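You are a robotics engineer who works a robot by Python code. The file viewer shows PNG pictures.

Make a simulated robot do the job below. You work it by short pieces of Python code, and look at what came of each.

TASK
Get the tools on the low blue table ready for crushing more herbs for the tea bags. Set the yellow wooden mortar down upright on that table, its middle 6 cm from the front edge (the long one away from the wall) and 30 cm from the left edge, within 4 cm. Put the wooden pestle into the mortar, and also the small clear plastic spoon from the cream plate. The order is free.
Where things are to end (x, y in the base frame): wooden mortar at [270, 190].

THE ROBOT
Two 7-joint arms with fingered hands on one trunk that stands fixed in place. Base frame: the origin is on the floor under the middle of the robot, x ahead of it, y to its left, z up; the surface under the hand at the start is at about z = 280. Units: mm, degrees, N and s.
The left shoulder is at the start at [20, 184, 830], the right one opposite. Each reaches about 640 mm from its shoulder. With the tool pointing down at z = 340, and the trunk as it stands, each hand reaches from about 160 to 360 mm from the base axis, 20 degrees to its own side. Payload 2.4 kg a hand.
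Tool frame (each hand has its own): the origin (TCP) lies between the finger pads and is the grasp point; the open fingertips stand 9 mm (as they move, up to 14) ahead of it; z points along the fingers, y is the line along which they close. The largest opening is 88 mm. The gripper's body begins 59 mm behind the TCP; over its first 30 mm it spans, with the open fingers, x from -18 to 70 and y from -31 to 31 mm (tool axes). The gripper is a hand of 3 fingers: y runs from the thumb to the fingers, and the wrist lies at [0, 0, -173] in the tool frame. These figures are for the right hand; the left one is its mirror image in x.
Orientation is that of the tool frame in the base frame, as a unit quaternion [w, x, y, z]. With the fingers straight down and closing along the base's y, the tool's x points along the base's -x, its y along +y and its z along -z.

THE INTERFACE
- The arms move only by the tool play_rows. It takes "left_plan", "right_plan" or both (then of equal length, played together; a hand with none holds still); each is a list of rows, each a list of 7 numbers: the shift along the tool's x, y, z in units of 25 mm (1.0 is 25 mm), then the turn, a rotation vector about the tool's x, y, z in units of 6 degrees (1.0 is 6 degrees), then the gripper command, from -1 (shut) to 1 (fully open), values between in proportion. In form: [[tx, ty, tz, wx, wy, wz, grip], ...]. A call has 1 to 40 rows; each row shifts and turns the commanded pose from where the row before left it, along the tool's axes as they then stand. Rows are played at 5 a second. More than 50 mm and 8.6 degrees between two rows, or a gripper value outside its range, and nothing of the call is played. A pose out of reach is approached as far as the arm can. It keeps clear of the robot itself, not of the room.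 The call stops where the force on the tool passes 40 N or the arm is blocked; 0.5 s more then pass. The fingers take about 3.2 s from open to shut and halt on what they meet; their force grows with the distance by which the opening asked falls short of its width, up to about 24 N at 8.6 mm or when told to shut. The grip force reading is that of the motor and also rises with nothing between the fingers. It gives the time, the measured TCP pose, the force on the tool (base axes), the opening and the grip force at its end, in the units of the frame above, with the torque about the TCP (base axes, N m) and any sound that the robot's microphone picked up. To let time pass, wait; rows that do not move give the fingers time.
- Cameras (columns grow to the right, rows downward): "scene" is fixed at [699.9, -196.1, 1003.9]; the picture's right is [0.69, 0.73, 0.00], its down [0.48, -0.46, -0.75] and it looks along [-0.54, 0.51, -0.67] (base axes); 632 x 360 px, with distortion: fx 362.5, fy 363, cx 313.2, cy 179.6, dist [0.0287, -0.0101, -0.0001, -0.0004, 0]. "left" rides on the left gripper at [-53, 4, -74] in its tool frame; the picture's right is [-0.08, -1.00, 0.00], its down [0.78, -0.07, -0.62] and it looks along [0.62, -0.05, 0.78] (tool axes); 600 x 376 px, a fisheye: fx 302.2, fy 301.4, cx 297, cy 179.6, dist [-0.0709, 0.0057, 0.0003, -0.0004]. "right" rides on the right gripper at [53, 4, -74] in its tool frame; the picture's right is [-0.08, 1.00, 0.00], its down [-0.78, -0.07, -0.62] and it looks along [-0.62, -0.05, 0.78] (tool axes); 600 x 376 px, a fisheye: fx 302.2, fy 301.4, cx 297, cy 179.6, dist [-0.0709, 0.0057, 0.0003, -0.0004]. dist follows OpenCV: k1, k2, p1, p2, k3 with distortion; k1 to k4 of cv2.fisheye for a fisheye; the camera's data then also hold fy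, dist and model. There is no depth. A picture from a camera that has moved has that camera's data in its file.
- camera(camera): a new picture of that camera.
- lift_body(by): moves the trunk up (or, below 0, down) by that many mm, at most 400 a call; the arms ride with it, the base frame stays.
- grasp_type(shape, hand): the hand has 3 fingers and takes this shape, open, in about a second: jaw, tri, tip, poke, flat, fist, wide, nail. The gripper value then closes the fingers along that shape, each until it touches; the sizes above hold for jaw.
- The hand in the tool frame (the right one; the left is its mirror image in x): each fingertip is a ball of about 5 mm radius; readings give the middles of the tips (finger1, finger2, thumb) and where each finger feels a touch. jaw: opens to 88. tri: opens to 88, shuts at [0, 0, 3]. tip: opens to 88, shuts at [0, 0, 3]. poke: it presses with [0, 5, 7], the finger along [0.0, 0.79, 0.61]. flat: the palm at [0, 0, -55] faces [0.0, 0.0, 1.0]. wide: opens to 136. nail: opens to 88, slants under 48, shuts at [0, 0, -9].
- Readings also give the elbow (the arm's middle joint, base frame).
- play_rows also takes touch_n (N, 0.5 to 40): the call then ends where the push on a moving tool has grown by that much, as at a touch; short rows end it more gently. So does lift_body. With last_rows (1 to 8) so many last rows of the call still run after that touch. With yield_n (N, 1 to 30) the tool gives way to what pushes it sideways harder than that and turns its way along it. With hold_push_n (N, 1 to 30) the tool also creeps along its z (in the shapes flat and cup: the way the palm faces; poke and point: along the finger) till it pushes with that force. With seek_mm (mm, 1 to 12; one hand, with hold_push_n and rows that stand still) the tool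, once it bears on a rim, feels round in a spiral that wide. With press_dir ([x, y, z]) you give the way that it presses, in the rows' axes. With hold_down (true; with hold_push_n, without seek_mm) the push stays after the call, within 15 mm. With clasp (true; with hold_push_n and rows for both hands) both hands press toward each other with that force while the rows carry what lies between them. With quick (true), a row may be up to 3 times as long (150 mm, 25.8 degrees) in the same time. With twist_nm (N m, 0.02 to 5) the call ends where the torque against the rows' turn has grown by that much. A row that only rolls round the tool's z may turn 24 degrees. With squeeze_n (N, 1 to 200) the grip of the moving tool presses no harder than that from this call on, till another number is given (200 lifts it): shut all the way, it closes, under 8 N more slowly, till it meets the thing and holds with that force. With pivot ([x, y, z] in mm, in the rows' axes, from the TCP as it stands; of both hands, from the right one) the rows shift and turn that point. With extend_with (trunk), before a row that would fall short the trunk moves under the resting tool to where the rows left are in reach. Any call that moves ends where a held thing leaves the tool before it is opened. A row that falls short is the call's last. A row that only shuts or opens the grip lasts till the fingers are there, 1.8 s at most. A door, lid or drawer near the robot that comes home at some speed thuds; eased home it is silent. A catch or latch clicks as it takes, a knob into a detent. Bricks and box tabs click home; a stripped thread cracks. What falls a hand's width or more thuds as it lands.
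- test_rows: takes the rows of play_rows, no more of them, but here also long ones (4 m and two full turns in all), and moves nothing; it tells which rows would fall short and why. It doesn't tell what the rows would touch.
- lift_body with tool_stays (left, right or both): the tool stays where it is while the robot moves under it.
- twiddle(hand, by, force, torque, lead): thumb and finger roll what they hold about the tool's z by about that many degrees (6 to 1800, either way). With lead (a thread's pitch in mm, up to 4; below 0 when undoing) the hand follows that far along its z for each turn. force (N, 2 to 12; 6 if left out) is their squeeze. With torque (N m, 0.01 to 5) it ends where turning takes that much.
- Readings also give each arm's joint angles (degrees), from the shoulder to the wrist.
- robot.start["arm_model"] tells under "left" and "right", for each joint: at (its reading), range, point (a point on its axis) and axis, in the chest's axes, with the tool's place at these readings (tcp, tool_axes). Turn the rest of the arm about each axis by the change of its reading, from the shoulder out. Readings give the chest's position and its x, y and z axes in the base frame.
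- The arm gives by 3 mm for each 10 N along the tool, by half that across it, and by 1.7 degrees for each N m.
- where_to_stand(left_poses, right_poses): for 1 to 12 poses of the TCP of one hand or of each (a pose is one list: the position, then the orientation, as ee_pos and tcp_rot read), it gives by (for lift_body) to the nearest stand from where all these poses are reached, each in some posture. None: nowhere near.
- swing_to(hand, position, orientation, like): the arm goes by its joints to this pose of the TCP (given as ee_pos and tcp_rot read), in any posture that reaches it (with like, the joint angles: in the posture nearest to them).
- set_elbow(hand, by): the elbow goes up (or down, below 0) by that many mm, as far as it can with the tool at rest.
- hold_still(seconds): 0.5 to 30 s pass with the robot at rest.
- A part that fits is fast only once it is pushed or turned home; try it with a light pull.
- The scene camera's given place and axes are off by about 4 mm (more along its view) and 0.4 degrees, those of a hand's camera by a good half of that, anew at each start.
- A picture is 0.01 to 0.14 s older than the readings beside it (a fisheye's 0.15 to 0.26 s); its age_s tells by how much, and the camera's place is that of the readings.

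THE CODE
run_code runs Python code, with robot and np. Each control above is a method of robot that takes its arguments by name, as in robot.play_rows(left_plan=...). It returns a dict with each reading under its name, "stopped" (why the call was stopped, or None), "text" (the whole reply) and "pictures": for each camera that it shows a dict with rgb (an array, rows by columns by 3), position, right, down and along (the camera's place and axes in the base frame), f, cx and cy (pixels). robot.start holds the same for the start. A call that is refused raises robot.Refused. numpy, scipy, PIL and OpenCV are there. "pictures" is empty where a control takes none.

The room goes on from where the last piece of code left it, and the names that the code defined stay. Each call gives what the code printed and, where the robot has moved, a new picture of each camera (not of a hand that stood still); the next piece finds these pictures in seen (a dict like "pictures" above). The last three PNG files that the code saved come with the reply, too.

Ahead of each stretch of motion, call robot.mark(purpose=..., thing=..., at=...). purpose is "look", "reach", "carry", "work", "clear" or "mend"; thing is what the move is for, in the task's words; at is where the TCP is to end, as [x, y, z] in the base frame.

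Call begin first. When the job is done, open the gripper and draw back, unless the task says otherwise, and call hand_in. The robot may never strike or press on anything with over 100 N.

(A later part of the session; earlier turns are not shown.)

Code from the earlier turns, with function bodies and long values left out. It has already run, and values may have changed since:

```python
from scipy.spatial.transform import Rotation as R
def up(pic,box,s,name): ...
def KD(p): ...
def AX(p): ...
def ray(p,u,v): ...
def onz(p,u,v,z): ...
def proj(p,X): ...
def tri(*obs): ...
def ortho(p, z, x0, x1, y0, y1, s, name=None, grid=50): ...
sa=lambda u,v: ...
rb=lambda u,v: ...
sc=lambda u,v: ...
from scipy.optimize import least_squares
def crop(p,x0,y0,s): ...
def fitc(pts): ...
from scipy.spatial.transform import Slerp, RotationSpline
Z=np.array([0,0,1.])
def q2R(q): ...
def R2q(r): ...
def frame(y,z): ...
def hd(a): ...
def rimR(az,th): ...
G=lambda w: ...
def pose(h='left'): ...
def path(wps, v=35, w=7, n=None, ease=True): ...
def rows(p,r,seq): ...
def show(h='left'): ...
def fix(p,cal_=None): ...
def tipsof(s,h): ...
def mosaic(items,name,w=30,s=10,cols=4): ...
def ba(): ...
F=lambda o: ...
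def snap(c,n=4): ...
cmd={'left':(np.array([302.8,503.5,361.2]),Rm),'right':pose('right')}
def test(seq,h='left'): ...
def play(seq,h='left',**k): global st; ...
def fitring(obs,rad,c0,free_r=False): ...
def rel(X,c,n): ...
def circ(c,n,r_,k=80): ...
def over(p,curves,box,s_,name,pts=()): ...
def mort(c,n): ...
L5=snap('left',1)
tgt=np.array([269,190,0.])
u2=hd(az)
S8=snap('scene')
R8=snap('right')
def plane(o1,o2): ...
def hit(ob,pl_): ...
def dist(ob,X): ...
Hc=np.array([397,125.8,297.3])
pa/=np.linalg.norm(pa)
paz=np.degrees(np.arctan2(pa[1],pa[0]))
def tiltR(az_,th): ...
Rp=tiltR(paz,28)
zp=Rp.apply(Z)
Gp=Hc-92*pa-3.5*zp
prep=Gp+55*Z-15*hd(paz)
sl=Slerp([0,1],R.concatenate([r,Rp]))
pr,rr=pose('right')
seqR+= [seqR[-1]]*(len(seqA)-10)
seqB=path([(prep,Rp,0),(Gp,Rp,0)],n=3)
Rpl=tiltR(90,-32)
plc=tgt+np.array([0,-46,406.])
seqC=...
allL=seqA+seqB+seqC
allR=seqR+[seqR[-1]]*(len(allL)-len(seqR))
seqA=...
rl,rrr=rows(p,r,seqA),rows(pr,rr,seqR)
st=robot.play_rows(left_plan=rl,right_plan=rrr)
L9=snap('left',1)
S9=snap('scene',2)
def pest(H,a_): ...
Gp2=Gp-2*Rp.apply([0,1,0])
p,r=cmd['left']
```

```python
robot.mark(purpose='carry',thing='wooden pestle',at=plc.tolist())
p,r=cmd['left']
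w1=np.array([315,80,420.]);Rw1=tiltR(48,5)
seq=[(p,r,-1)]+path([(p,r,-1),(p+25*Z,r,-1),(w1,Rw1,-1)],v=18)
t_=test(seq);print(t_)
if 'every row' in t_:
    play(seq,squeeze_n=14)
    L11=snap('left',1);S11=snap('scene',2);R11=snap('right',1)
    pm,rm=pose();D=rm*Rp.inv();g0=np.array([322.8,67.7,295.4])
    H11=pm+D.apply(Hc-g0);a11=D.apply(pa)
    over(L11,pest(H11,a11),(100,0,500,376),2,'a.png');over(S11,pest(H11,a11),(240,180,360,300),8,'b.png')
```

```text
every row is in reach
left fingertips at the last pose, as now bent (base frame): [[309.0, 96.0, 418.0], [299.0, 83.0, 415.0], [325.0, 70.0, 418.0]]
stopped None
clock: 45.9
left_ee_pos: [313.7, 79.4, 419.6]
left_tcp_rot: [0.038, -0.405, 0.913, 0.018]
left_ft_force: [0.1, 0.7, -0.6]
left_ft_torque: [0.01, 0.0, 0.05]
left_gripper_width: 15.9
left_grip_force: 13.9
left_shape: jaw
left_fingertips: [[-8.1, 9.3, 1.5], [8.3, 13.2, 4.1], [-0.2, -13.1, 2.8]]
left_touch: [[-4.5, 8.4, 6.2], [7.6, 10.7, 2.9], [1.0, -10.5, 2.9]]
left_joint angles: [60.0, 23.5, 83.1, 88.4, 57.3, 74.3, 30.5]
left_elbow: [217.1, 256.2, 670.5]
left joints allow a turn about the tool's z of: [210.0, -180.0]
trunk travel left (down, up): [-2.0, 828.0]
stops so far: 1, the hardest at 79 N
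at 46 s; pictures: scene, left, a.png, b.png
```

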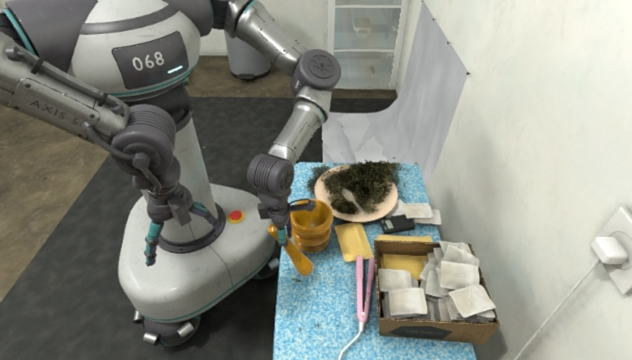

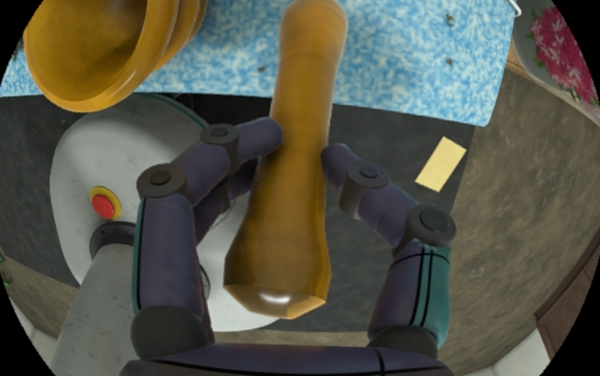

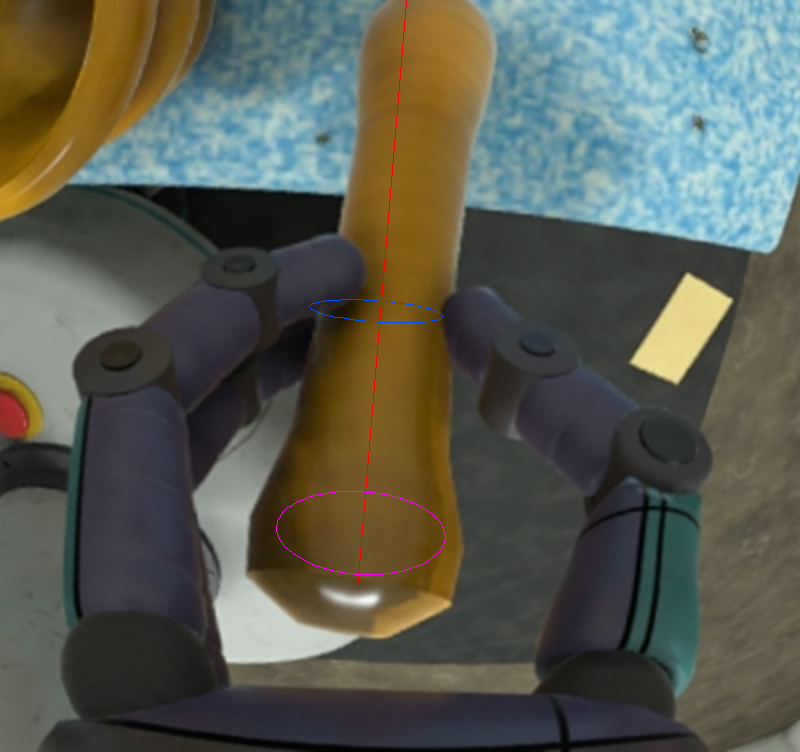

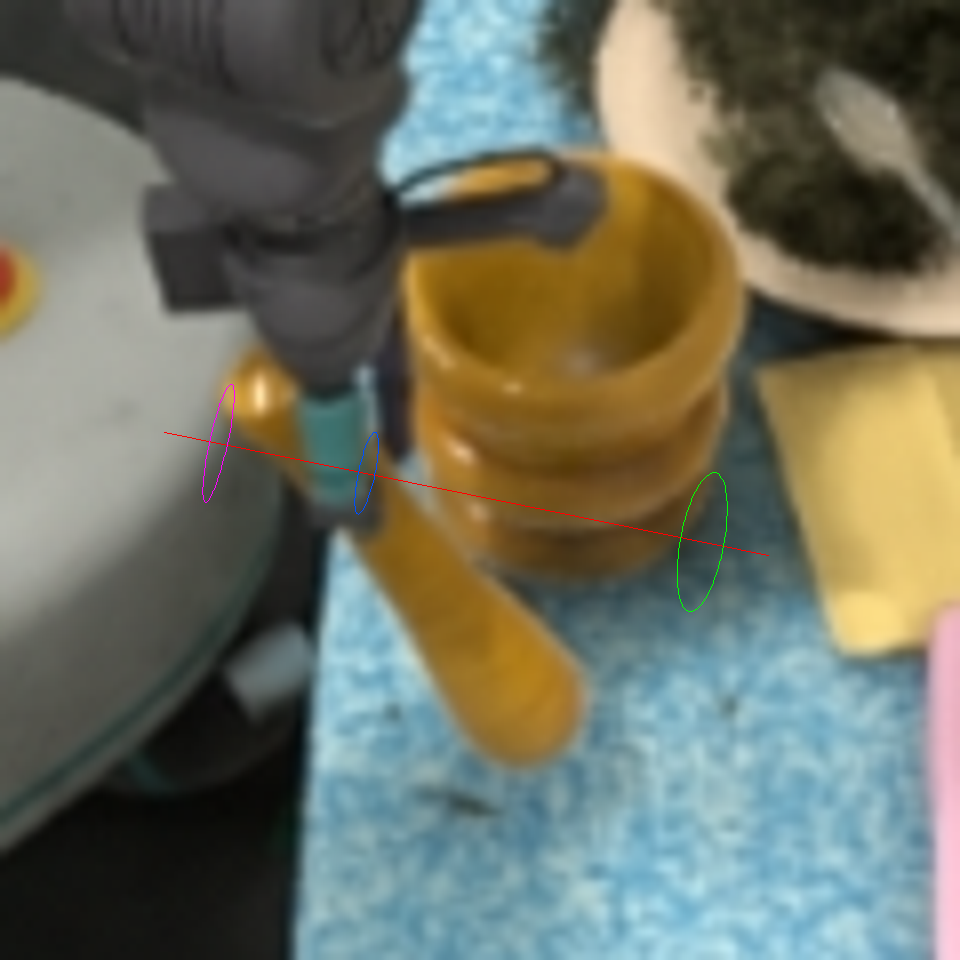

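```python
L12=snap('left',1);S12=snap('scene',2);R12=snap('right',1)
s11=crop(S11,240,180,8);l11=crop(L11,100,0,2)
H12,e=tri(F(s11(520,700)),F(l11(428,55)));K12,e2=tri(F(s11(272,395)),F(l11(357,560)))
print(H12,e,K12,e2,np.linalg.norm(H12-K12))
a12=(H12-K12)/np.linalg.norm(H12-K12);print('dip',np.degrees(np.arcsin(-a12[2])),'az',np.degrees(np.arctan2(a12[1],a12[0])))
print('tool frame',rm.inv().apply(H12-pm),rm.inv().apply(K12-pm))
over(L12,pest(H12,a12),(100,0,500,376),2,'a.png');over(S12,pest(H12,a12),(240,180,360,300),8,'b.png');over(R12,pest(H12,a12),(400,0,600,140),5,'c.png')
```

```text
[345.3 100.4 329. ] [1.5, 1.5] [299.3  64.5 447.4] [0.6, 0.6] 131.9340294072728
dip 63.75970395202986 az 37.979833483701356
tool frame [-29.   -9.5  93.3] [ 18.3   0.7 -29.4]
at 46 s; pictures: a.png, b.png, c.png
```

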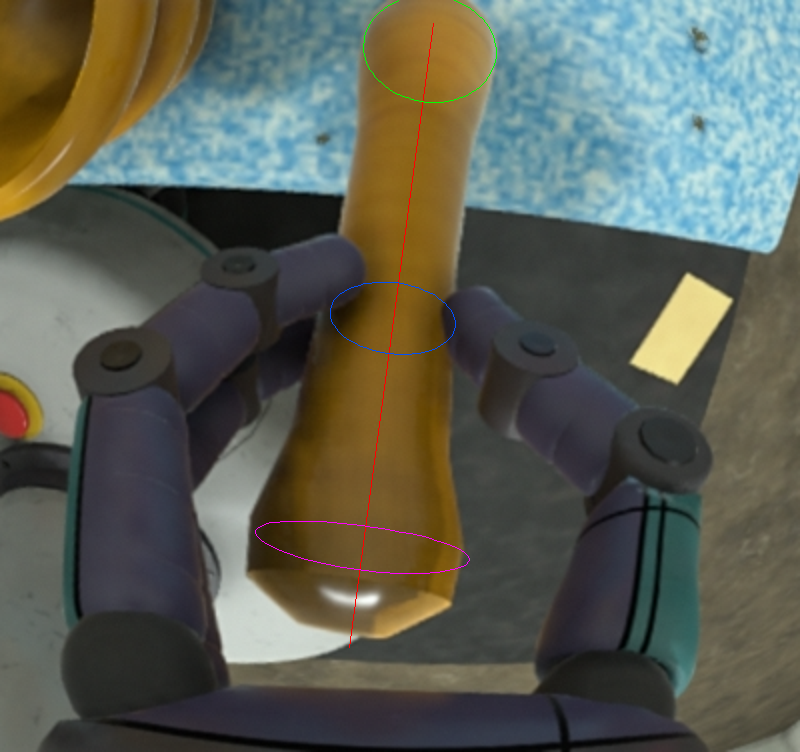

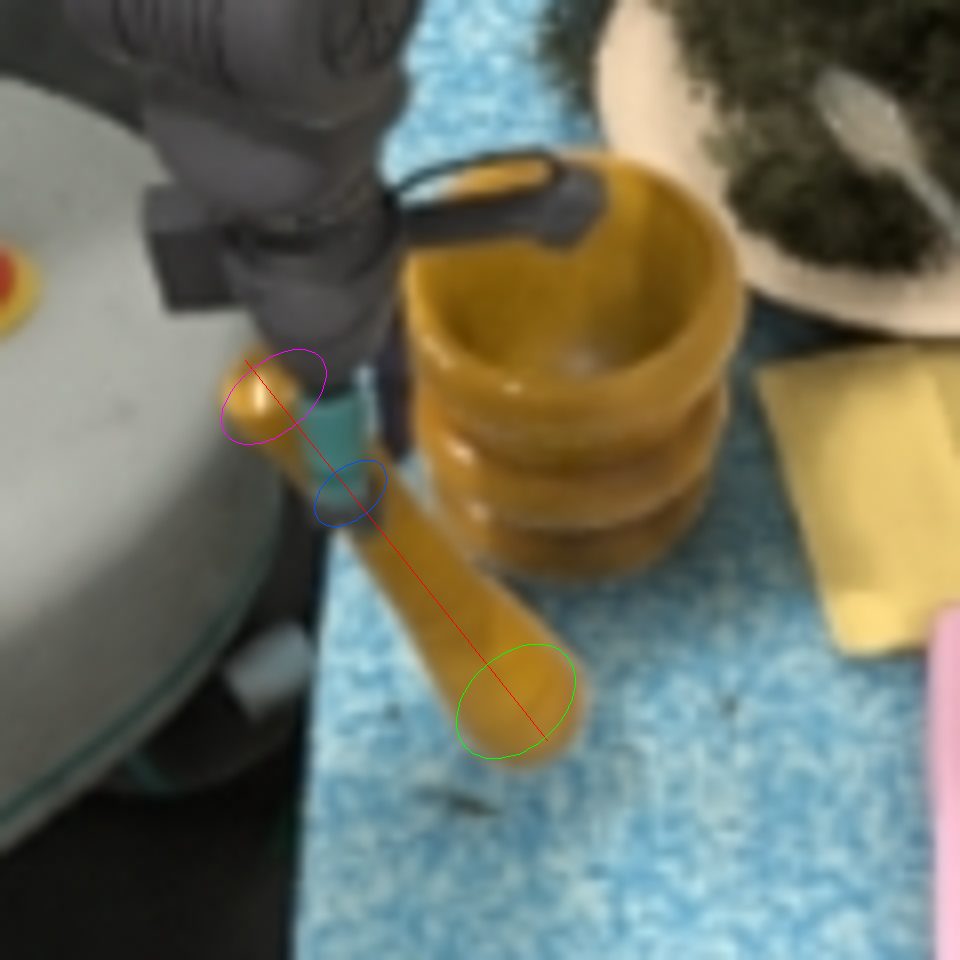

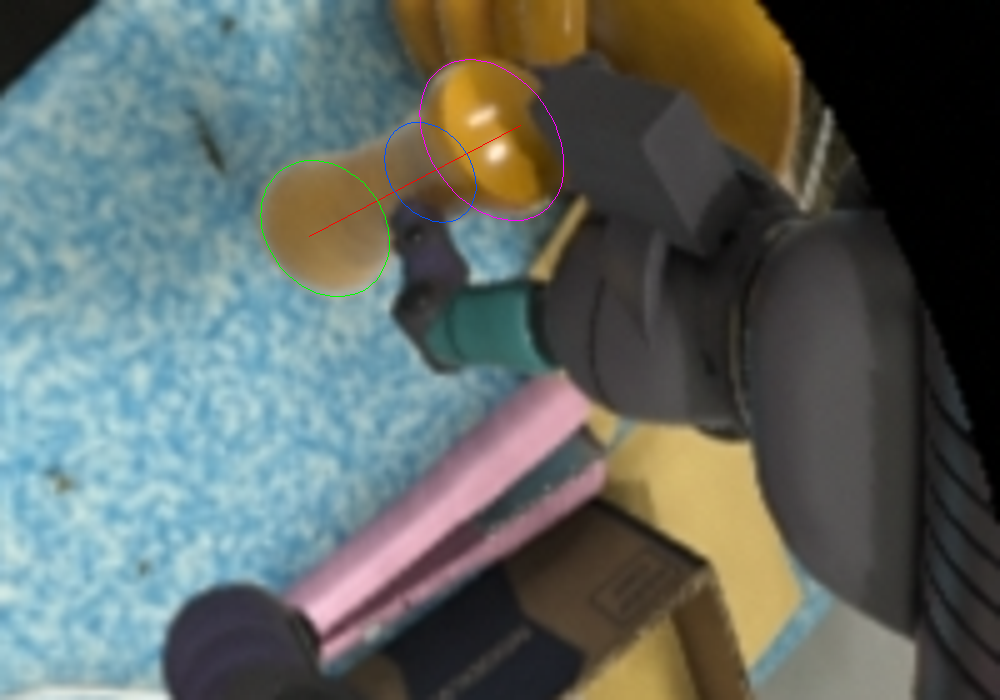

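```python
Ht=rm.inv().apply(H12-pm);at_=rm.inv().apply(a12)
Rpl=tiltR(98,6);print(Rpl.apply(at_))
mc=np.array([269.3,190.3,0])
hov=mc+np.array([0,4,412.])-Rpl.apply(Ht);print(hov)
robot.mark(purpose='carry',thing='wooden pestle',at=(hov-88*Z).tolist())
p,r=cmd['left'];sl=Slerp([0,1],R.concatenate([r,Rpl]))
seq=path([(p,r,-1),(np.array([310,84,490.]),sl(.4),-1),(np.array([292,110,514.]),sl(.72),-1),(hov,Rpl,-1)],v=18,w=6)
print([rel((P_+R_.apply(Ht))[None],mc+378.3*Z,Z)[0].round(0).tolist() for P_,R_,g in seq])
t_=test(seq+[(hov-95*Z,Rpl,-1)]);print(t_)
if 'every row' in t_:
    play(seq)
    L13=snap('left',1);S13=snap('scene',2)
    pm,rm=pose();H13=pm+rm.apply(Ht);a13=rm.apply(at_)
    over(L13,pest(H13,a13)+[circ(mc+378.3*Z,Z,43.5)],(100,0,500,376),2,'a.png');over(S13,pest(H13,a13),(240,140,360,260),8,'b.png')
```

```text
[ 0.   0.5 -0.9]
[265.3 154.7 501.8]
[[117.0, -41.0], [114.0, -27.0], [110.0, -8.0], [104.0, 8.0], [99.0, 21.0], [88.0, 32.0], [72.0, 42.0], [55.0, 46.0], [38.0, 45.0], [19.0, 42.0], [5.0, 37.0], [4.0, 34.0]]
every row is in reach
left fingertips at the last pose, as now bent (base frame): [[254.0, 162.0, 405.0], [252.0, 146.0, 402.0], [277.0, 157.0, 405.0]]
stopped None
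clock: 48.6
left_ee_pos: [264.9, 156.1, 500.5]
left_tcp_rot: [-0.035, 0.753, -0.656, -0.042]
left_ft_force: [-0.2, 0.2, -0.9]
left_ft_torque: [-0.02, -0.01, 0.01]
left_gripper_width: 15.7
left_grip_force: 14.3
left_shape: jaw
left_fingertips: [[-8.1, 9.3, 1.5], [8.3, 13.2, 4.1], [-0.2, -13.1, 2.8]]
left_touch: [[-3.6, 7.2, 6.3], [6.6, 10.4, 3.1], [1.0, -9.5, 1.5]]
left_joint angles: [62.0, 46.6, 93.0, 119.3, 63.8, 90.6, 81.4]
left_elbow: [183.9, 337.6, 700.1]
left joints allow a turn about the tool's z of: [260.0, -110.0]
trunk travel left (down, up): [-2.0, 828.0]
stops so far: 1, the hardest at 79 N
at 49 s; pictures: scene, left, a.png, b.png
```

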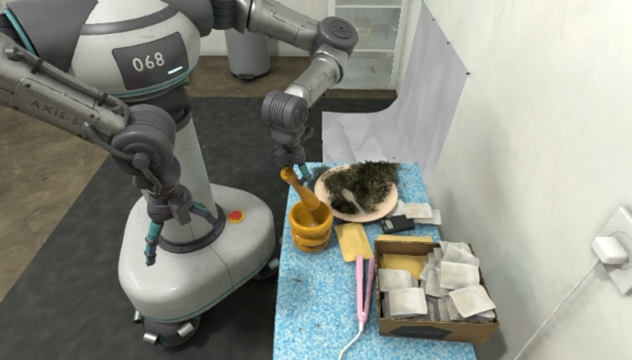

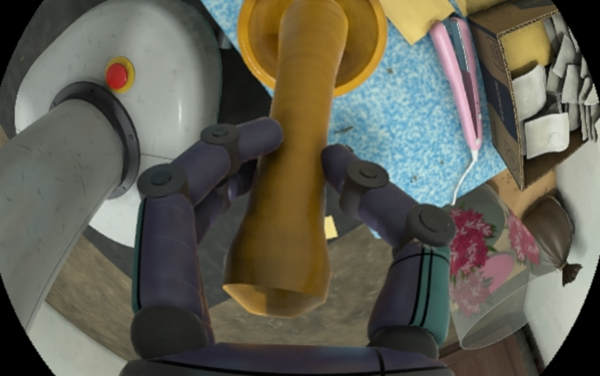

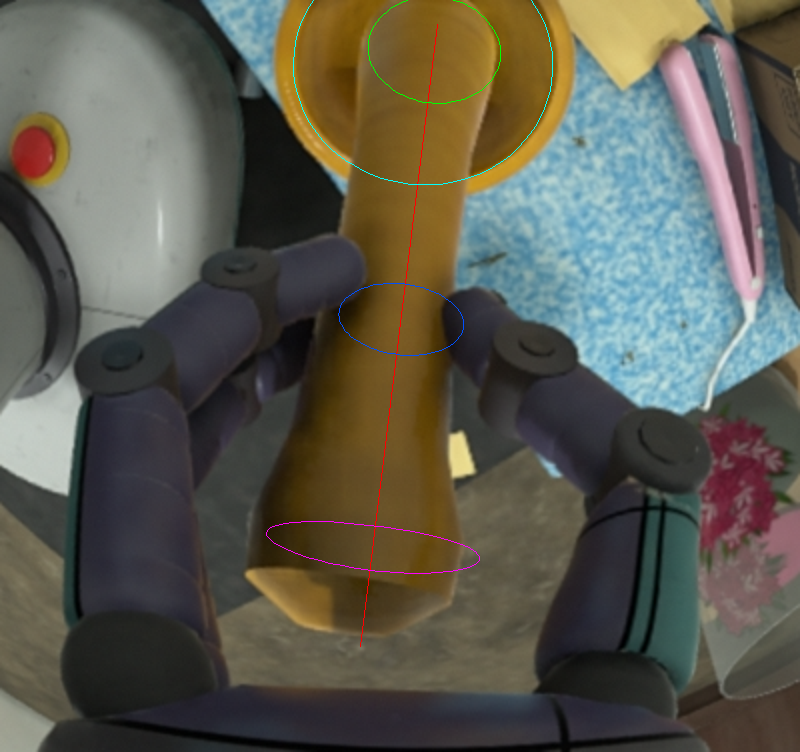

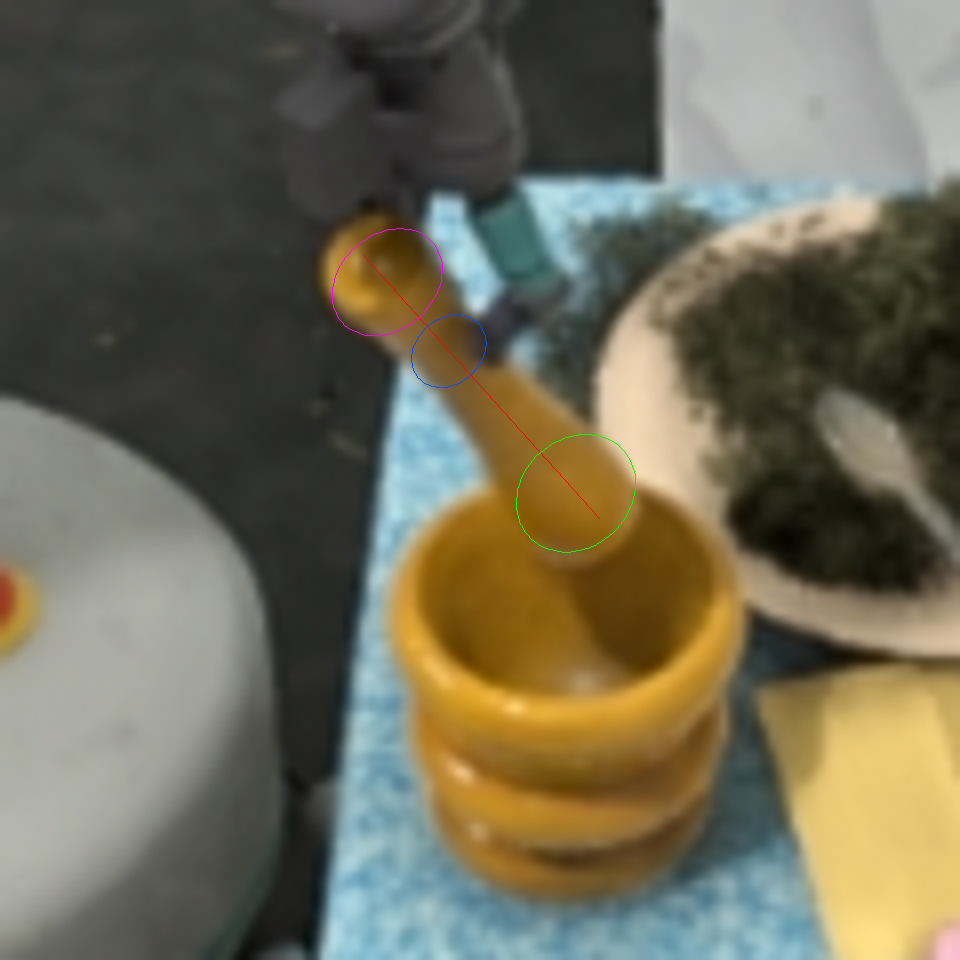

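```python
p,r=cmd['left']
play(path([(p,r,-1),(p-58*Z+np.array([0,-1,0]),r,-1)],v=18))
if not st['stopped']:
    p,r=cmd['left']
    play([(p-3*k*Z,r,-1) for k in range(1,15)],touch_n=2.5)
L14=snap('left',1);S14=snap('scene',2)
pm,rm=pose();H14=pm+rm.apply(Ht);a14=rm.apply(at_);print(H14)
over(L14,pest(H14,a14)+[circ(mc+378.3*Z,Z,43.5)],(100,0,500,376),2,'a.png');over(S14,pest(H14,a14),(240,140,360,260),8,'b.png')
```

```text
stopped None
clock: 50.3
left_ee_pos: [264.5, 153.7, 444.1]
left_tcp_rot: [-0.035, 0.753, -0.656, -0.039]
left_ft_force: [0.1, -0.5, -1.0]
left_ft_torque: [-0.02, -0.03, -0.03]
left_gripper_width: 15.7
left_grip_force: 14.1
left_shape: jaw
left_fingertips: [[-8.1, 9.3, 1.5], [8.3, 13.2, 4.1], [-0.2, -13.1, 2.8]]
left_touch: [[-4.6, 7.0, 4.7], [6.7, 11.2, 3.5], [1.2, -9.8, 1.7]]
left_joint angles: [54.6, 43.4, 90.0, 110.3, 55.5, 82.7, 78.9]
left_elbow: [174.1, 331.3, 676.3]
left joints allow a turn about the tool's z of: [270.0, -120.0]
trunk travel left (down, up): [-2.0, 828.0]
stops so far: 1, the hardest at 79 N
stopped stopped in row 10 (left hand): the force on the tool changed by as much as was asked; the commanded pose now lies on the row's line, as far along as the tool got
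clock: 52.8
left_ee_pos: [264.3, 152.6, 418.9]
left_tcp_rot: [-0.035, 0.753, -0.656, -0.039]
left_ft_force: [0.4, -0.1, 0.8]
left_ft_torque: [-0.03, 0.0, -0.01]
left_gripper_width: 15.7
left_grip_force: 14.1
left_shape: jaw
left_fingertips: [[-8.0, 8.9, 2.6], [8.0, 14.0, 4.1], [-0.2, -13.1, 2.8]]
left_touch: [[-3.4, 8.2, 6.4], [6.5, 10.8, 3.2], [1.6, -9.8, 1.7]]
left_joint angles: [52.4, 41.4, 88.2, 105.7, 53.1, 79.0, 78.3]
left_elbow: [178.7, 321.6, 666.5]
left joints allow a turn about the tool's z of: [360.0, -120.0]
trunk travel left (down, up): [-1.0, 829.0]
stops so far: 1, the hardest at 79 N
stopped in row 10 (left hand): the force on the tool changed by as much as was asked; the commanded pose now lies on the row's line, as far along as the tool got
[268.6 192.2 329.1]
at 53 s; pictures: scene, left, a.png, b.png
```

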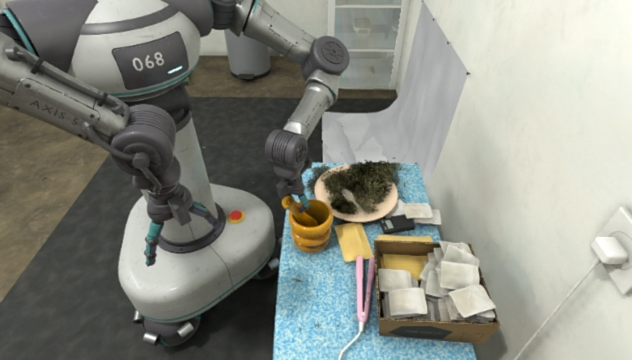

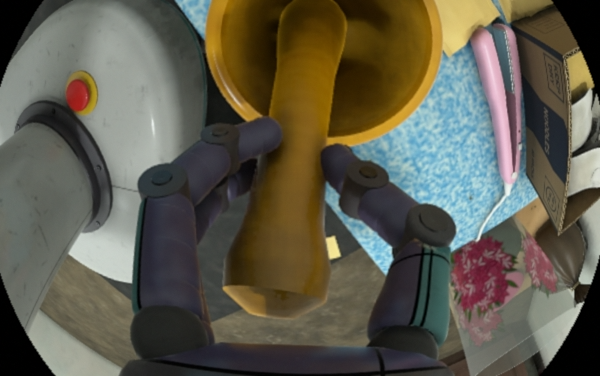

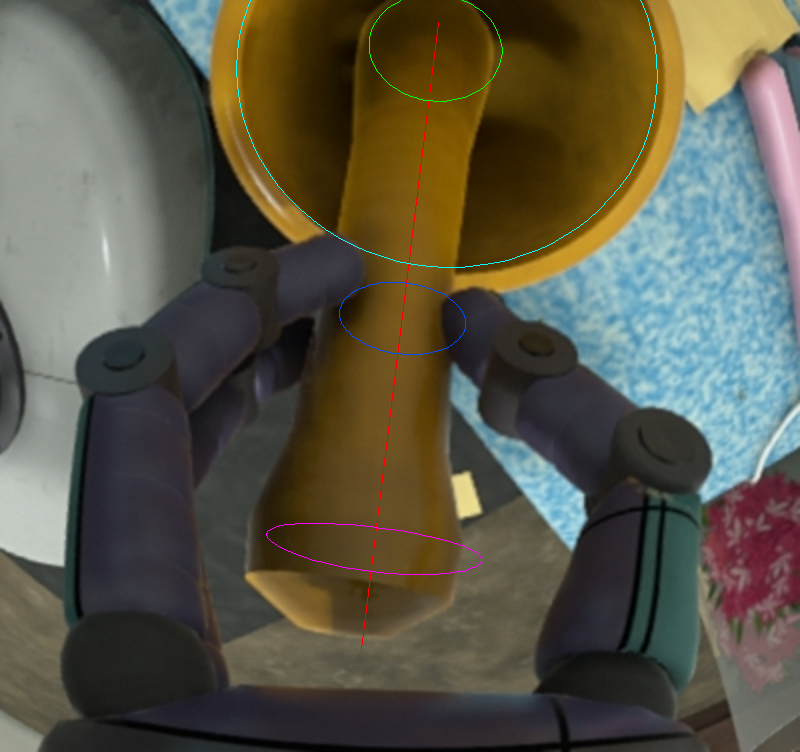

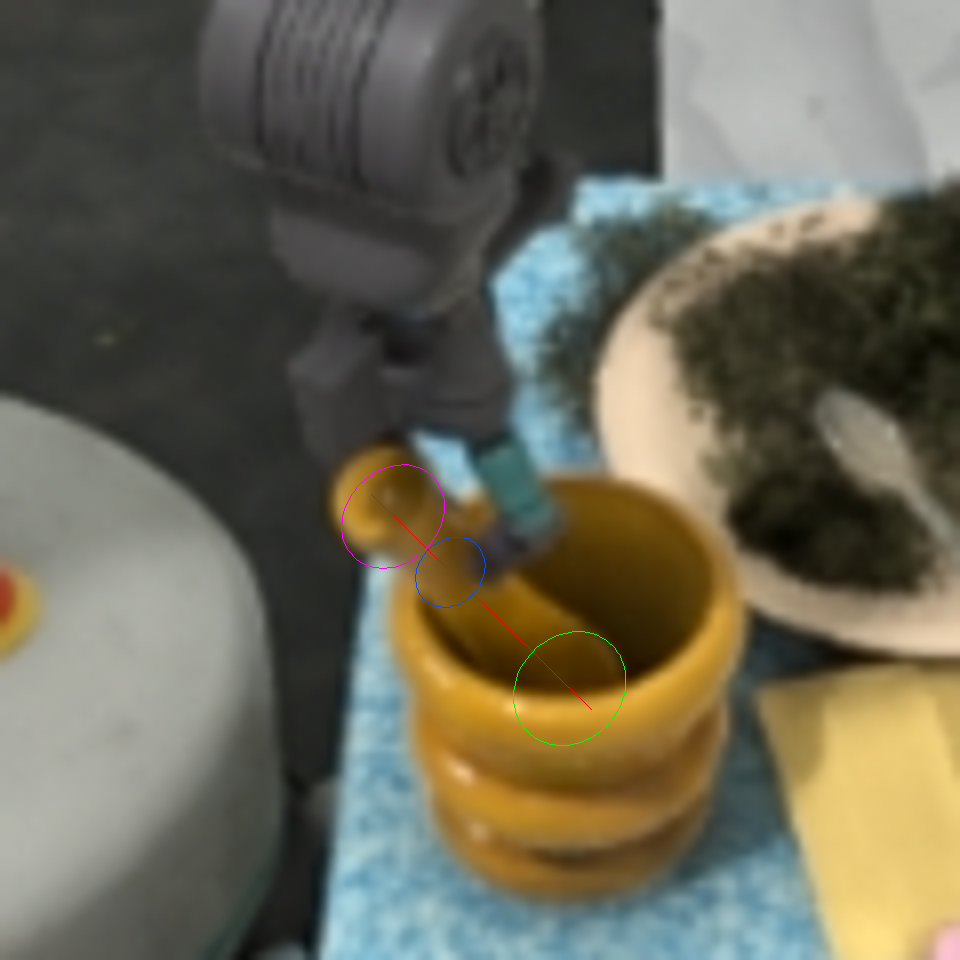

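```python
cmd['left']=(np.array([hov[0],hov[1]-1,418.9]),Rpl)
p,r=cmd['left']
axl=np.cross(Z,-a14*np.array([1,1,0]));axl/=np.linalg.norm(axl)
seq=[]
for d in (2,4,5.5):
    D=R.from_rotvec(axl*np.radians(d));seq.append((H14+D.apply(p-H14),D*r,-1))
print(seq[-1][0])
robot.mark(purpose='carry',thing='wooden pestle',at=seq[-1][0].tolist())
play(seq)
robot.mark(purpose='clear',thing='wooden pestle',at=seq[-1][0].tolist())
play([(*cmd['left'],G(24)),(*cmd['left'],G(44))])
L15=snap('left',1);S15=snap('scene',4)
sp8,rp8,lp5=crop(S8,330,180,20),crop(R8,495,0,16),crop(L5,540,20,8)
print('neck',tri(F(sp8(460,405)),F(rp8(547,70)),F(lp5(338,415))))
print('tip',tri(F(sp8(255,180)),F(lp5(330,925))))
print('end',tri(F(sp8(730,715)),F(rp8(385,760))))
plh=plane(sp8(520,480),sp8(690,668))
for q in [(537,180),(500,330),(450,500),(410,650),(385,760)]: print(hit(rp8(*q),plh))
up(S15,(240,150,380,270),8,'a.png')
```

```text
[265.  145.3 414.8]
stopped None
clock: 53.8
left_ee_pos: [265.0, 145.2, 415.2]
left_tcp_rot: [-0.071, 0.75, -0.654, -0.067]
left_ft_force: [-0.2, 0.9, -0.6]
left_ft_torque: [0.0, 0.02, 0.03]
left_gripper_width: 15.7
left_grip_force: 14.0
left_shape: jaw
left_fingertips: [[-8.0, 8.9, 2.6], [8.0, 14.0, 4.1], [-0.2, -13.1, 2.8]]
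left_touch: [[-3.7, 7.8, 5.8], [6.9, 11.2, 2.0], [1.1, -10.6, 2.0]]
left_joint angles: [53.0, 36.0, 86.2, 102.9, 51.0, 84.2, 81.8]
left_elbow: [185.2, 303.4, 662.8]
left joints allow a turn about the tool's z of: [270.0, -130.0]
trunk travel left (down, up): [-1.0, 829.0]
stops so far: 1, the hardest at 79 N
stopped None
clock: 55.8
left_ee_pos: [264.9, 144.9, 415.4]
left_tcp_rot: [-0.07, 0.75, -0.655, -0.067]
left_ft_force: [0.4, -0.6, -0.6]
left_mean force: [-0.05, 0.23, 0.1]
left_ft_torque: [-0.02, 0.0, -0.01]
left_gripper_width: 43.1
left_grip_force: 0.0
left_shape: jaw
left_fingertips: [[-7.8, 26.9, 3.1], [7.5, 27.1, 3.8], [0.4, -27.5, 2.6]]
left_joint angles: [53.0, 36.0, 86.3, 103.0, 51.1, 84.2, 81.8]
left_elbow: [185.2, 303.4, 662.8]
left joints allow a turn about the tool's z of: [270.0, -130.0]
trunk travel left (down, up): [-1.0, 829.0]
stops so far: 1, the hardest at 79 N
neck (array([255. , 358.1, 294.2]), [3.0, 1.3, 1.9])
tip (array([208.9, 369.8, 295.7]), [0.1, 0.1])
end (array([323. , 338.9, 297.6]), [0.1, 0.1])
[264.8 354.3 296.7]
[280.2 350.8 296.1]
[297.8 347.9 293.6]
[312.7 343.7 294.2]
[323.1 339.4 297.1]
at 56 s; pictures: scene, left, a.png
```

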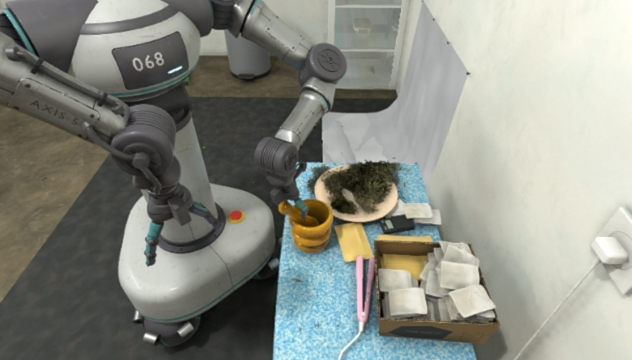

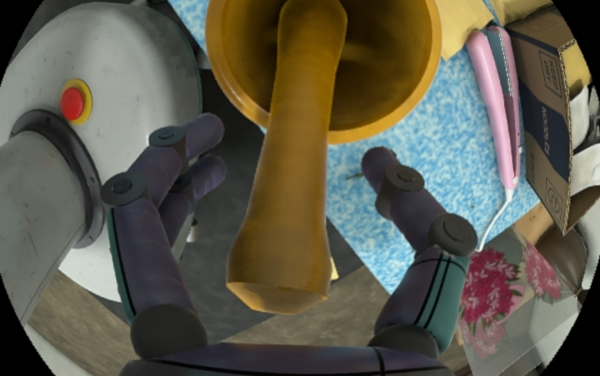

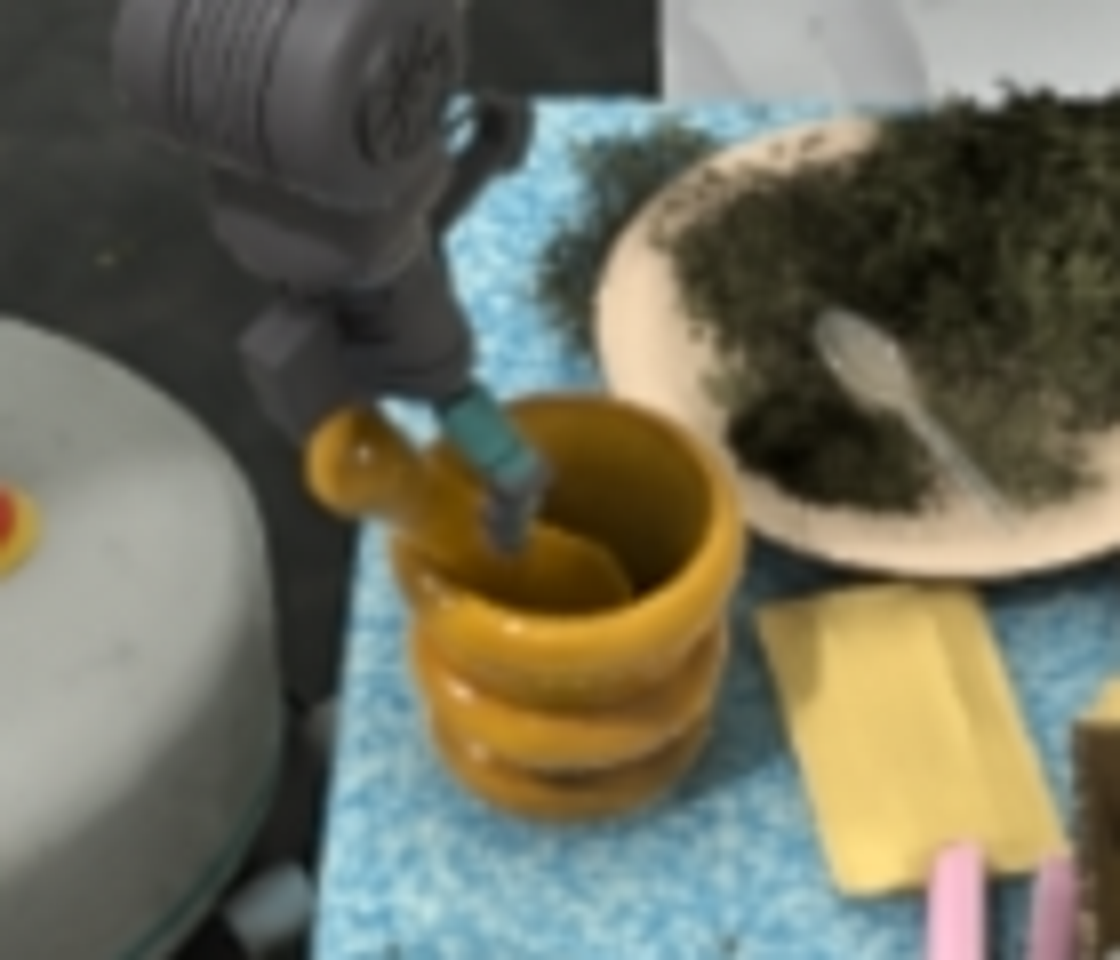

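```python
Rs_=tiltR(-13.5,0);Gs=np.array([285,349.8,298.5])
pres=Gs+38*Z
p,r=cmd['left'];sl=Slerp([0,1],R.concatenate([r,Rs_]))
seq=path([(p,r,G(44)),(p+np.array([-2,22,24]),r,G(44)),(np.array([266,215,452.]),sl(.2),G(40)),(np.array([281,325,400.]),sl(.8),G(28)),(pres,Rs_,G(24))],v=24,w=7.5)
print(len(seq),np.linalg.norm(np.array(rows(p,r,seq))[:,3:6],axis=1).max()*6)
t_=test(seq+[(Gs,Rs_,-1)]);print(t_)
for az_,th in ((-30,70),(-50,70),(-70,70),(-50,80),(-90,70)):
    e_=mc+np.array([0,8,397.])
    s2=path([(Gs,Rs_,-1),(Gs+60*Z,Rs_,-1),(e_+80*Z,tiltR(az_,th),-1),(e_,tiltR(az_,th),-1)],n=12,ease=False)
    print(az_,th,test(seq+[(Gs,Rs_,-1)]+s2).split('\n')[0])
if 'every row' in t_:
    robot.mark(purpose='reach',thing='clear plastic spoon',at=Gs.tolist())
    play(seq)
    L16=snap('left',3);S16=snap('scene',4)
    up(L16,(190,0,410,260),5,'a.png');up(S16,(270,150,400,270),8,'b.png')
```

```text
19 7.142247299407787
every row is in reach
left fingertips at the last pose, as now bent (base frame): [[298.0, 374.0, 296.0], [283.0, 378.0, 295.0], [278.0, 323.0, 296.0]]
-30 70 every row is in reach
-50 70 every row is in reach
-70 70 left hand would fall short: row 29, 30, 31, 32 (row 29: joint 3, 7 at its end (1 is at the shoulder); short by 12.0 mm and 8.0 degrees; another posture of the arm reaches the last pose; with extend_with the robot looks for a place from which the rows are in reach)
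-50 80 every row is in reach
-90 70 left hand would fall short: row 29, 30, 31, 32 (row 29: joint 3, 7 at its end (1 is at the shoulder); short by 15.0 mm and 10.0 degrees; another posture of the arm reaches the last pose; with extend_with the robot looks for a place from which the rows are in reach)
stopped None
clock: 60.1
left_ee_pos: [284.2, 350.3, 337.9]
left_tcp_rot: [0.001, 0.119, 0.993, 0.001]
left_ft_force: [-0.5, 0.7, 0.2]
left_ft_torque: [-0.02, 0.0, 0.03]
left_gripper_width: 24.5
left_grip_force: 0.1
left_shape: jaw
left_fingertips: [[-8.0, 16.9, 4.4], [8.2, 16.6, 3.3], [1.2, -18.1, 2.3]]
left_joint angles: [52.6, 52.9, 72.7, 63.6, 88.3, 37.7, -88.3]
left_elbow: [146.8, 360.8, 682.8]
left joints allow a turn about the tool's z of: [80.0, -260.0]
trunk travel left (down, up): [-1.0, 829.0]
stops so far: 1, the hardest at 79 N
at 60 s; pictures: scene, left, a.png, b.png
```

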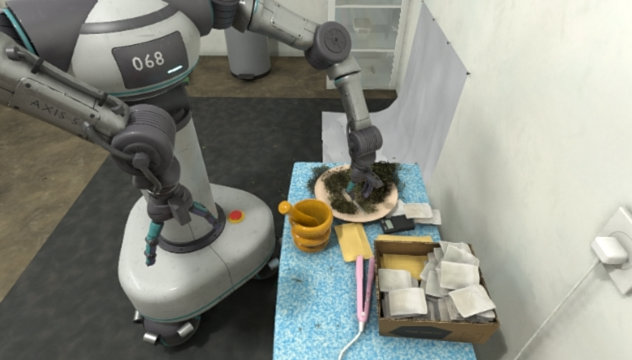

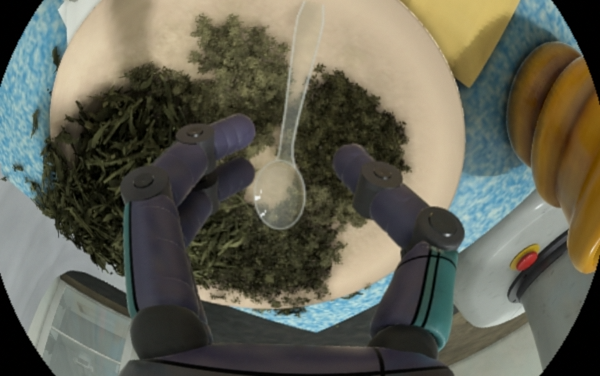

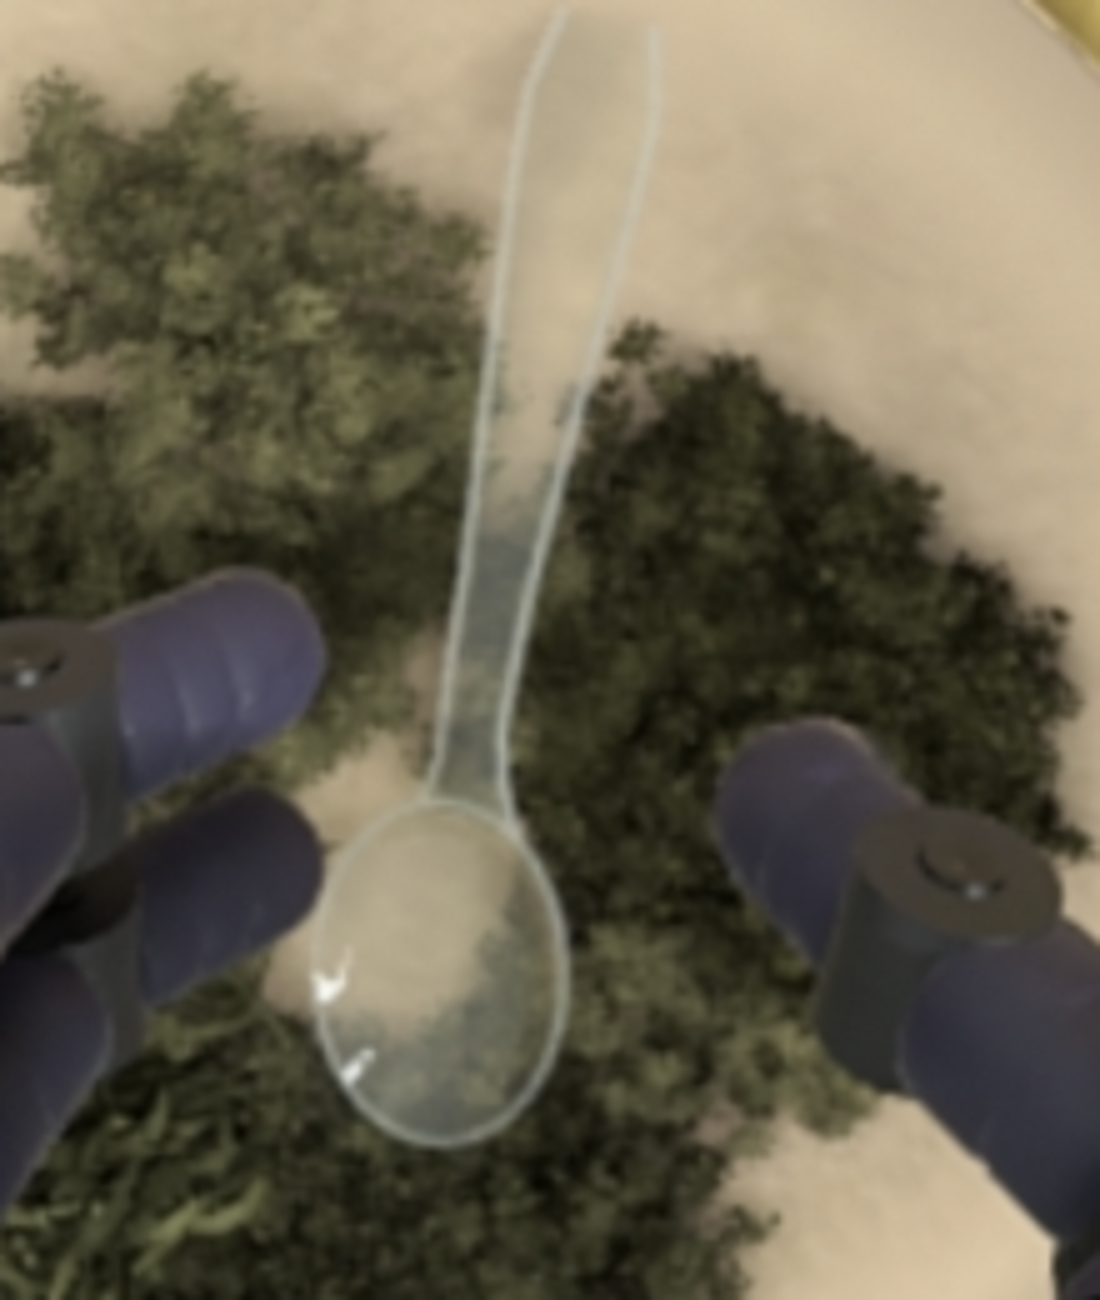

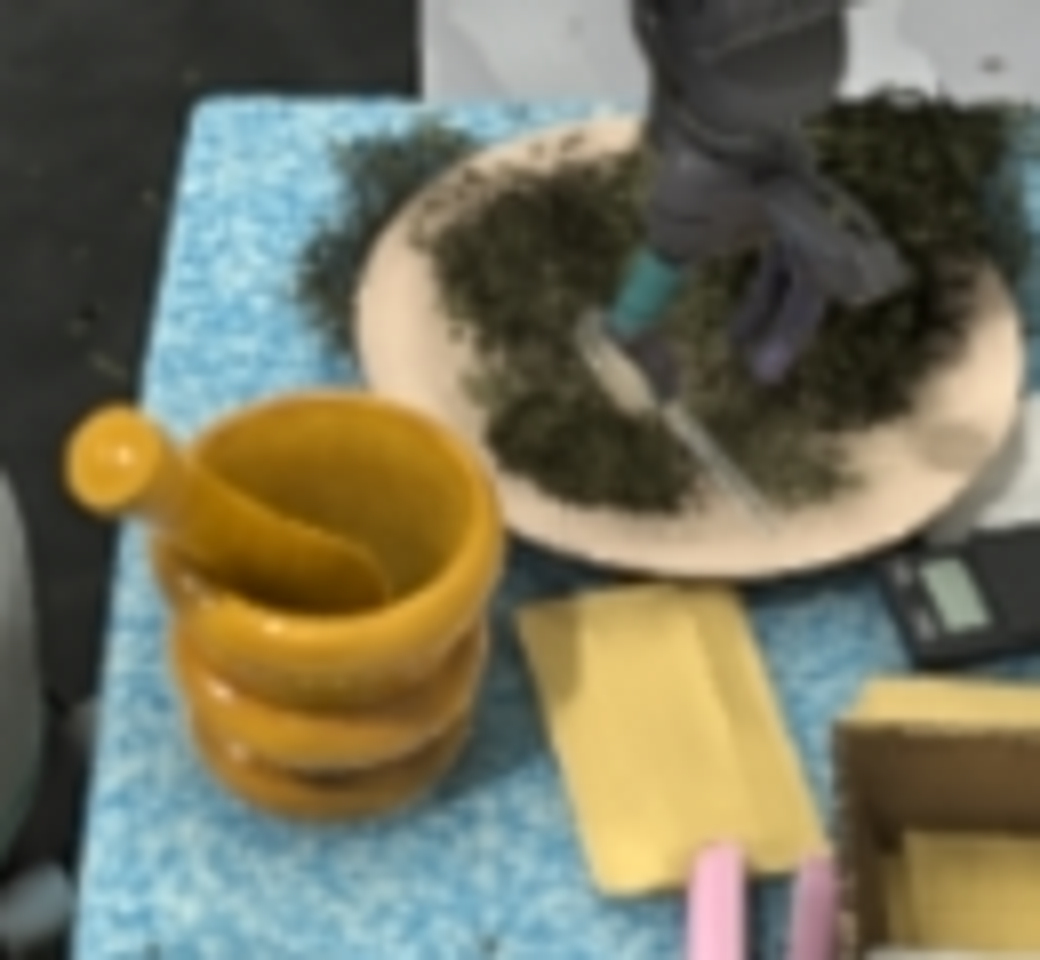

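```python
l16=crop(L16,190,0,5)
b16=[(450,797),(400,812),(350,860),(322,930),(317,1000),(340,1075),(390,1130),(445,1143),(500,1120),(548,1055),(566,975),(555,900),(515,830)]
b5=[(330,412),(280,432),(240,500),(222,620),(228,790),(262,880),(330,927),(390,890),(435,800),(456,680),(445,560),(400,460)]
b1=[(487,215),(430,245),(388,330),(378,430),(395,550),(440,640),(495,672),(555,640),(598,550),(613,440),(598,345),(545,245)]
def ellfit(obs,c0,fixab=None):
    rays=[ray(*F(o)) for o in obs]
    def res(q):
        M=R.from_euler('ZYX',q[3:6],degrees=True).as_matrix();o_=[]
        for o,d in rays:
            X=o+d*((q[:3]-o)@M[:,2])/(d@M[:,2]);l=(X-q[:3])@M;o_.append((np.hypot(l[0]/q[6],l[1]/q[7])-1)*18)
        return o_
    r=least_squares(res,[*c0,-14,0,-10,22,14]);print(r.x,np.abs(r.fun).max());return r.x
e=ellfit([l16(*q) for q in b16]+[lp5(*q) for q in b5],[232,364,295])
print('neck',tri(F(l16(470,800)),F(lp5(338,415))),tri(F(l16(470,800)),F(rp8(547,70)),F(lp5(338,415))))
print('tip',tri(F(l16(435,1143)),F(lp5(330,925))))
print('end',tri(F(l16(610,18)),F(rp8(385,760)),F(sp8(730,715))))
plR=plane(rp8(520,250),rp8(425,600));plS=plane(sp8(520,480),sp8(690,668))
for yl,xl,xr in [(100,525,655),(250,502,622),(400,485,580),(500,473,553),(600,458,527),(700,445,505)]:
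    X=hit(l16((xl+xr)/2,yl),plR);X2=hit(l16((xl+xr)/2,yl),plS)
    print(yl,X,X2,'w',(dist(l16(xl,yl),X)+dist(l16(xr,yl),X)).round(1))
print('crumb',tri(F(l16(637,342)),F(rp8(318,390))),'powder tip',tri(F(l16(205,85)),F(rp8(545,780))),tri(F(l16(55,85)),F(rp8(622,830))))
print('crumb S',tri(F(l16(637,342)),F(sp8(545,662))))
```

```text
[234.9 365.6 298.  -19.8  -0.3 -22.   23.2  13.4] 2.0710142990308116
neck (array([255.2, 358.2, 295.5]), [1.4, 1.4]) (array([254.2, 357.9, 294.1]), [1.7, 0.5, 1.3])
tip (array([210.2, 370.6, 296. ]), [1.0, 1.0])
end (array([324.4, 336.8, 299.8]), [1.9, 1.7, 0.3])
100 [319.6 338.6 297.7] [319.9 338.7 299.5] w 9.6
250 [307.6 342.5 297. ] [307.9 342.5 298.2] w 9.1
400 [295.1 346.7 296.2] [295.2 346.7 296.6] w 7.6
500 [286.2 349.7 295.5] [286.2 349.7 295.4] w 6.6
600 [276.7 353.  294.7] [276.4 353.1 294. ] w 5.9
700 [266.6 356.3 294. ] [265.9 356.5 292.7] w 5.4
crumb (array([293.3, 338.1, 283.1]), [1.6, 1.6]) powder tip (array([324. , 369.4, 287.9]), [1.7, 1.7]) (array([327.2, 382.3, 287. ]), [2.0, 2.0])
crumb S (array([294.6, 337.2, 285.9]), [1.1, 1.1])
at 60 s; pictures: none, as the robot has not moved
```

```python
Rs2=R.from_rotvec(hd(-18.4)*np.radians(-6))*tiltR(-18.4,4)
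hp=np.array([296,346.4,296.2]);Gs=hp-Rs2.apply([0,0,3.3]);print(Gs,Rs2.as_matrix().round(2).tolist())
robot.mark(purpose='reach',thing='clear plastic spoon',at=Gs.tolist())
p,r=cmd['left']
seq=path([(p,r,G(24)),(Gs+14*Z,Rs2,G(19)),(Gs,Rs2,G(19))],v=9)
t_=test(seq);print(t_)
if 'every row' in t_:
    play(seq)
    L17=snap('left',3);S17=snap('scene',4);print(tipsof(st,'left'))
    hl=np.array([[319.7,338.6,298.5],[307.7,342.5,297.5],[295.1,346.7,296.3],[286.2,349.7,295.5],[266.3,356.4,293.6]])
    over(L17,[hl],(190,0,410,300),4,'a.png',pts=[hp,[255,358.2,295],[210,370.5,296]]);up(S17,(320,160,390,230),12,'b.png')
```

```text
[295.9 346.8 299.5] [[-0.95, 0.31, 0.03], [0.31, 0.94, -0.12], [-0.07, -0.1, -0.99]]
every row is in reach
left fingertips at the last pose, as now bent (base frame): [[308.0, 360.0, 295.0], [293.0, 365.0, 295.0], [289.0, 330.0, 300.0]]
stopped None
clock: 61.9
left_ee_pos: [294.1, 347.2, 299.8]
left_tcp_rot: [0.026, 0.156, 0.986, -0.057]
left_ft_force: [-0.1, -0.5, -0.1]
left_ft_torque: [0.01, -0.01, -0.03]
left_gripper_width: 18.4
left_grip_force: 0.0
left_shape: jaw
left_fingertips: [[-7.9, 14.7, 3.9], [7.8, 15.0, 3.3], [0.3, -15.0, 3.4]]
left_joint angles: [41.1, 39.6, 87.0, 33.0, 111.6, 39.8, -127.0]
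left_elbow: [152.5, 315.4, 636.7]
left joints allow a turn about the tool's z of: [50.0, -310.0]
trunk travel left (down, up): [-1.0, 829.0]
stops so far: 1, the hardest at 79 N
[[306.3 358.2 294.9]
 [291.5 363.4 294.4]
 [289.3 332.7 298. ]]
at 62 s; pictures: scene, left, a.png, b.png
```

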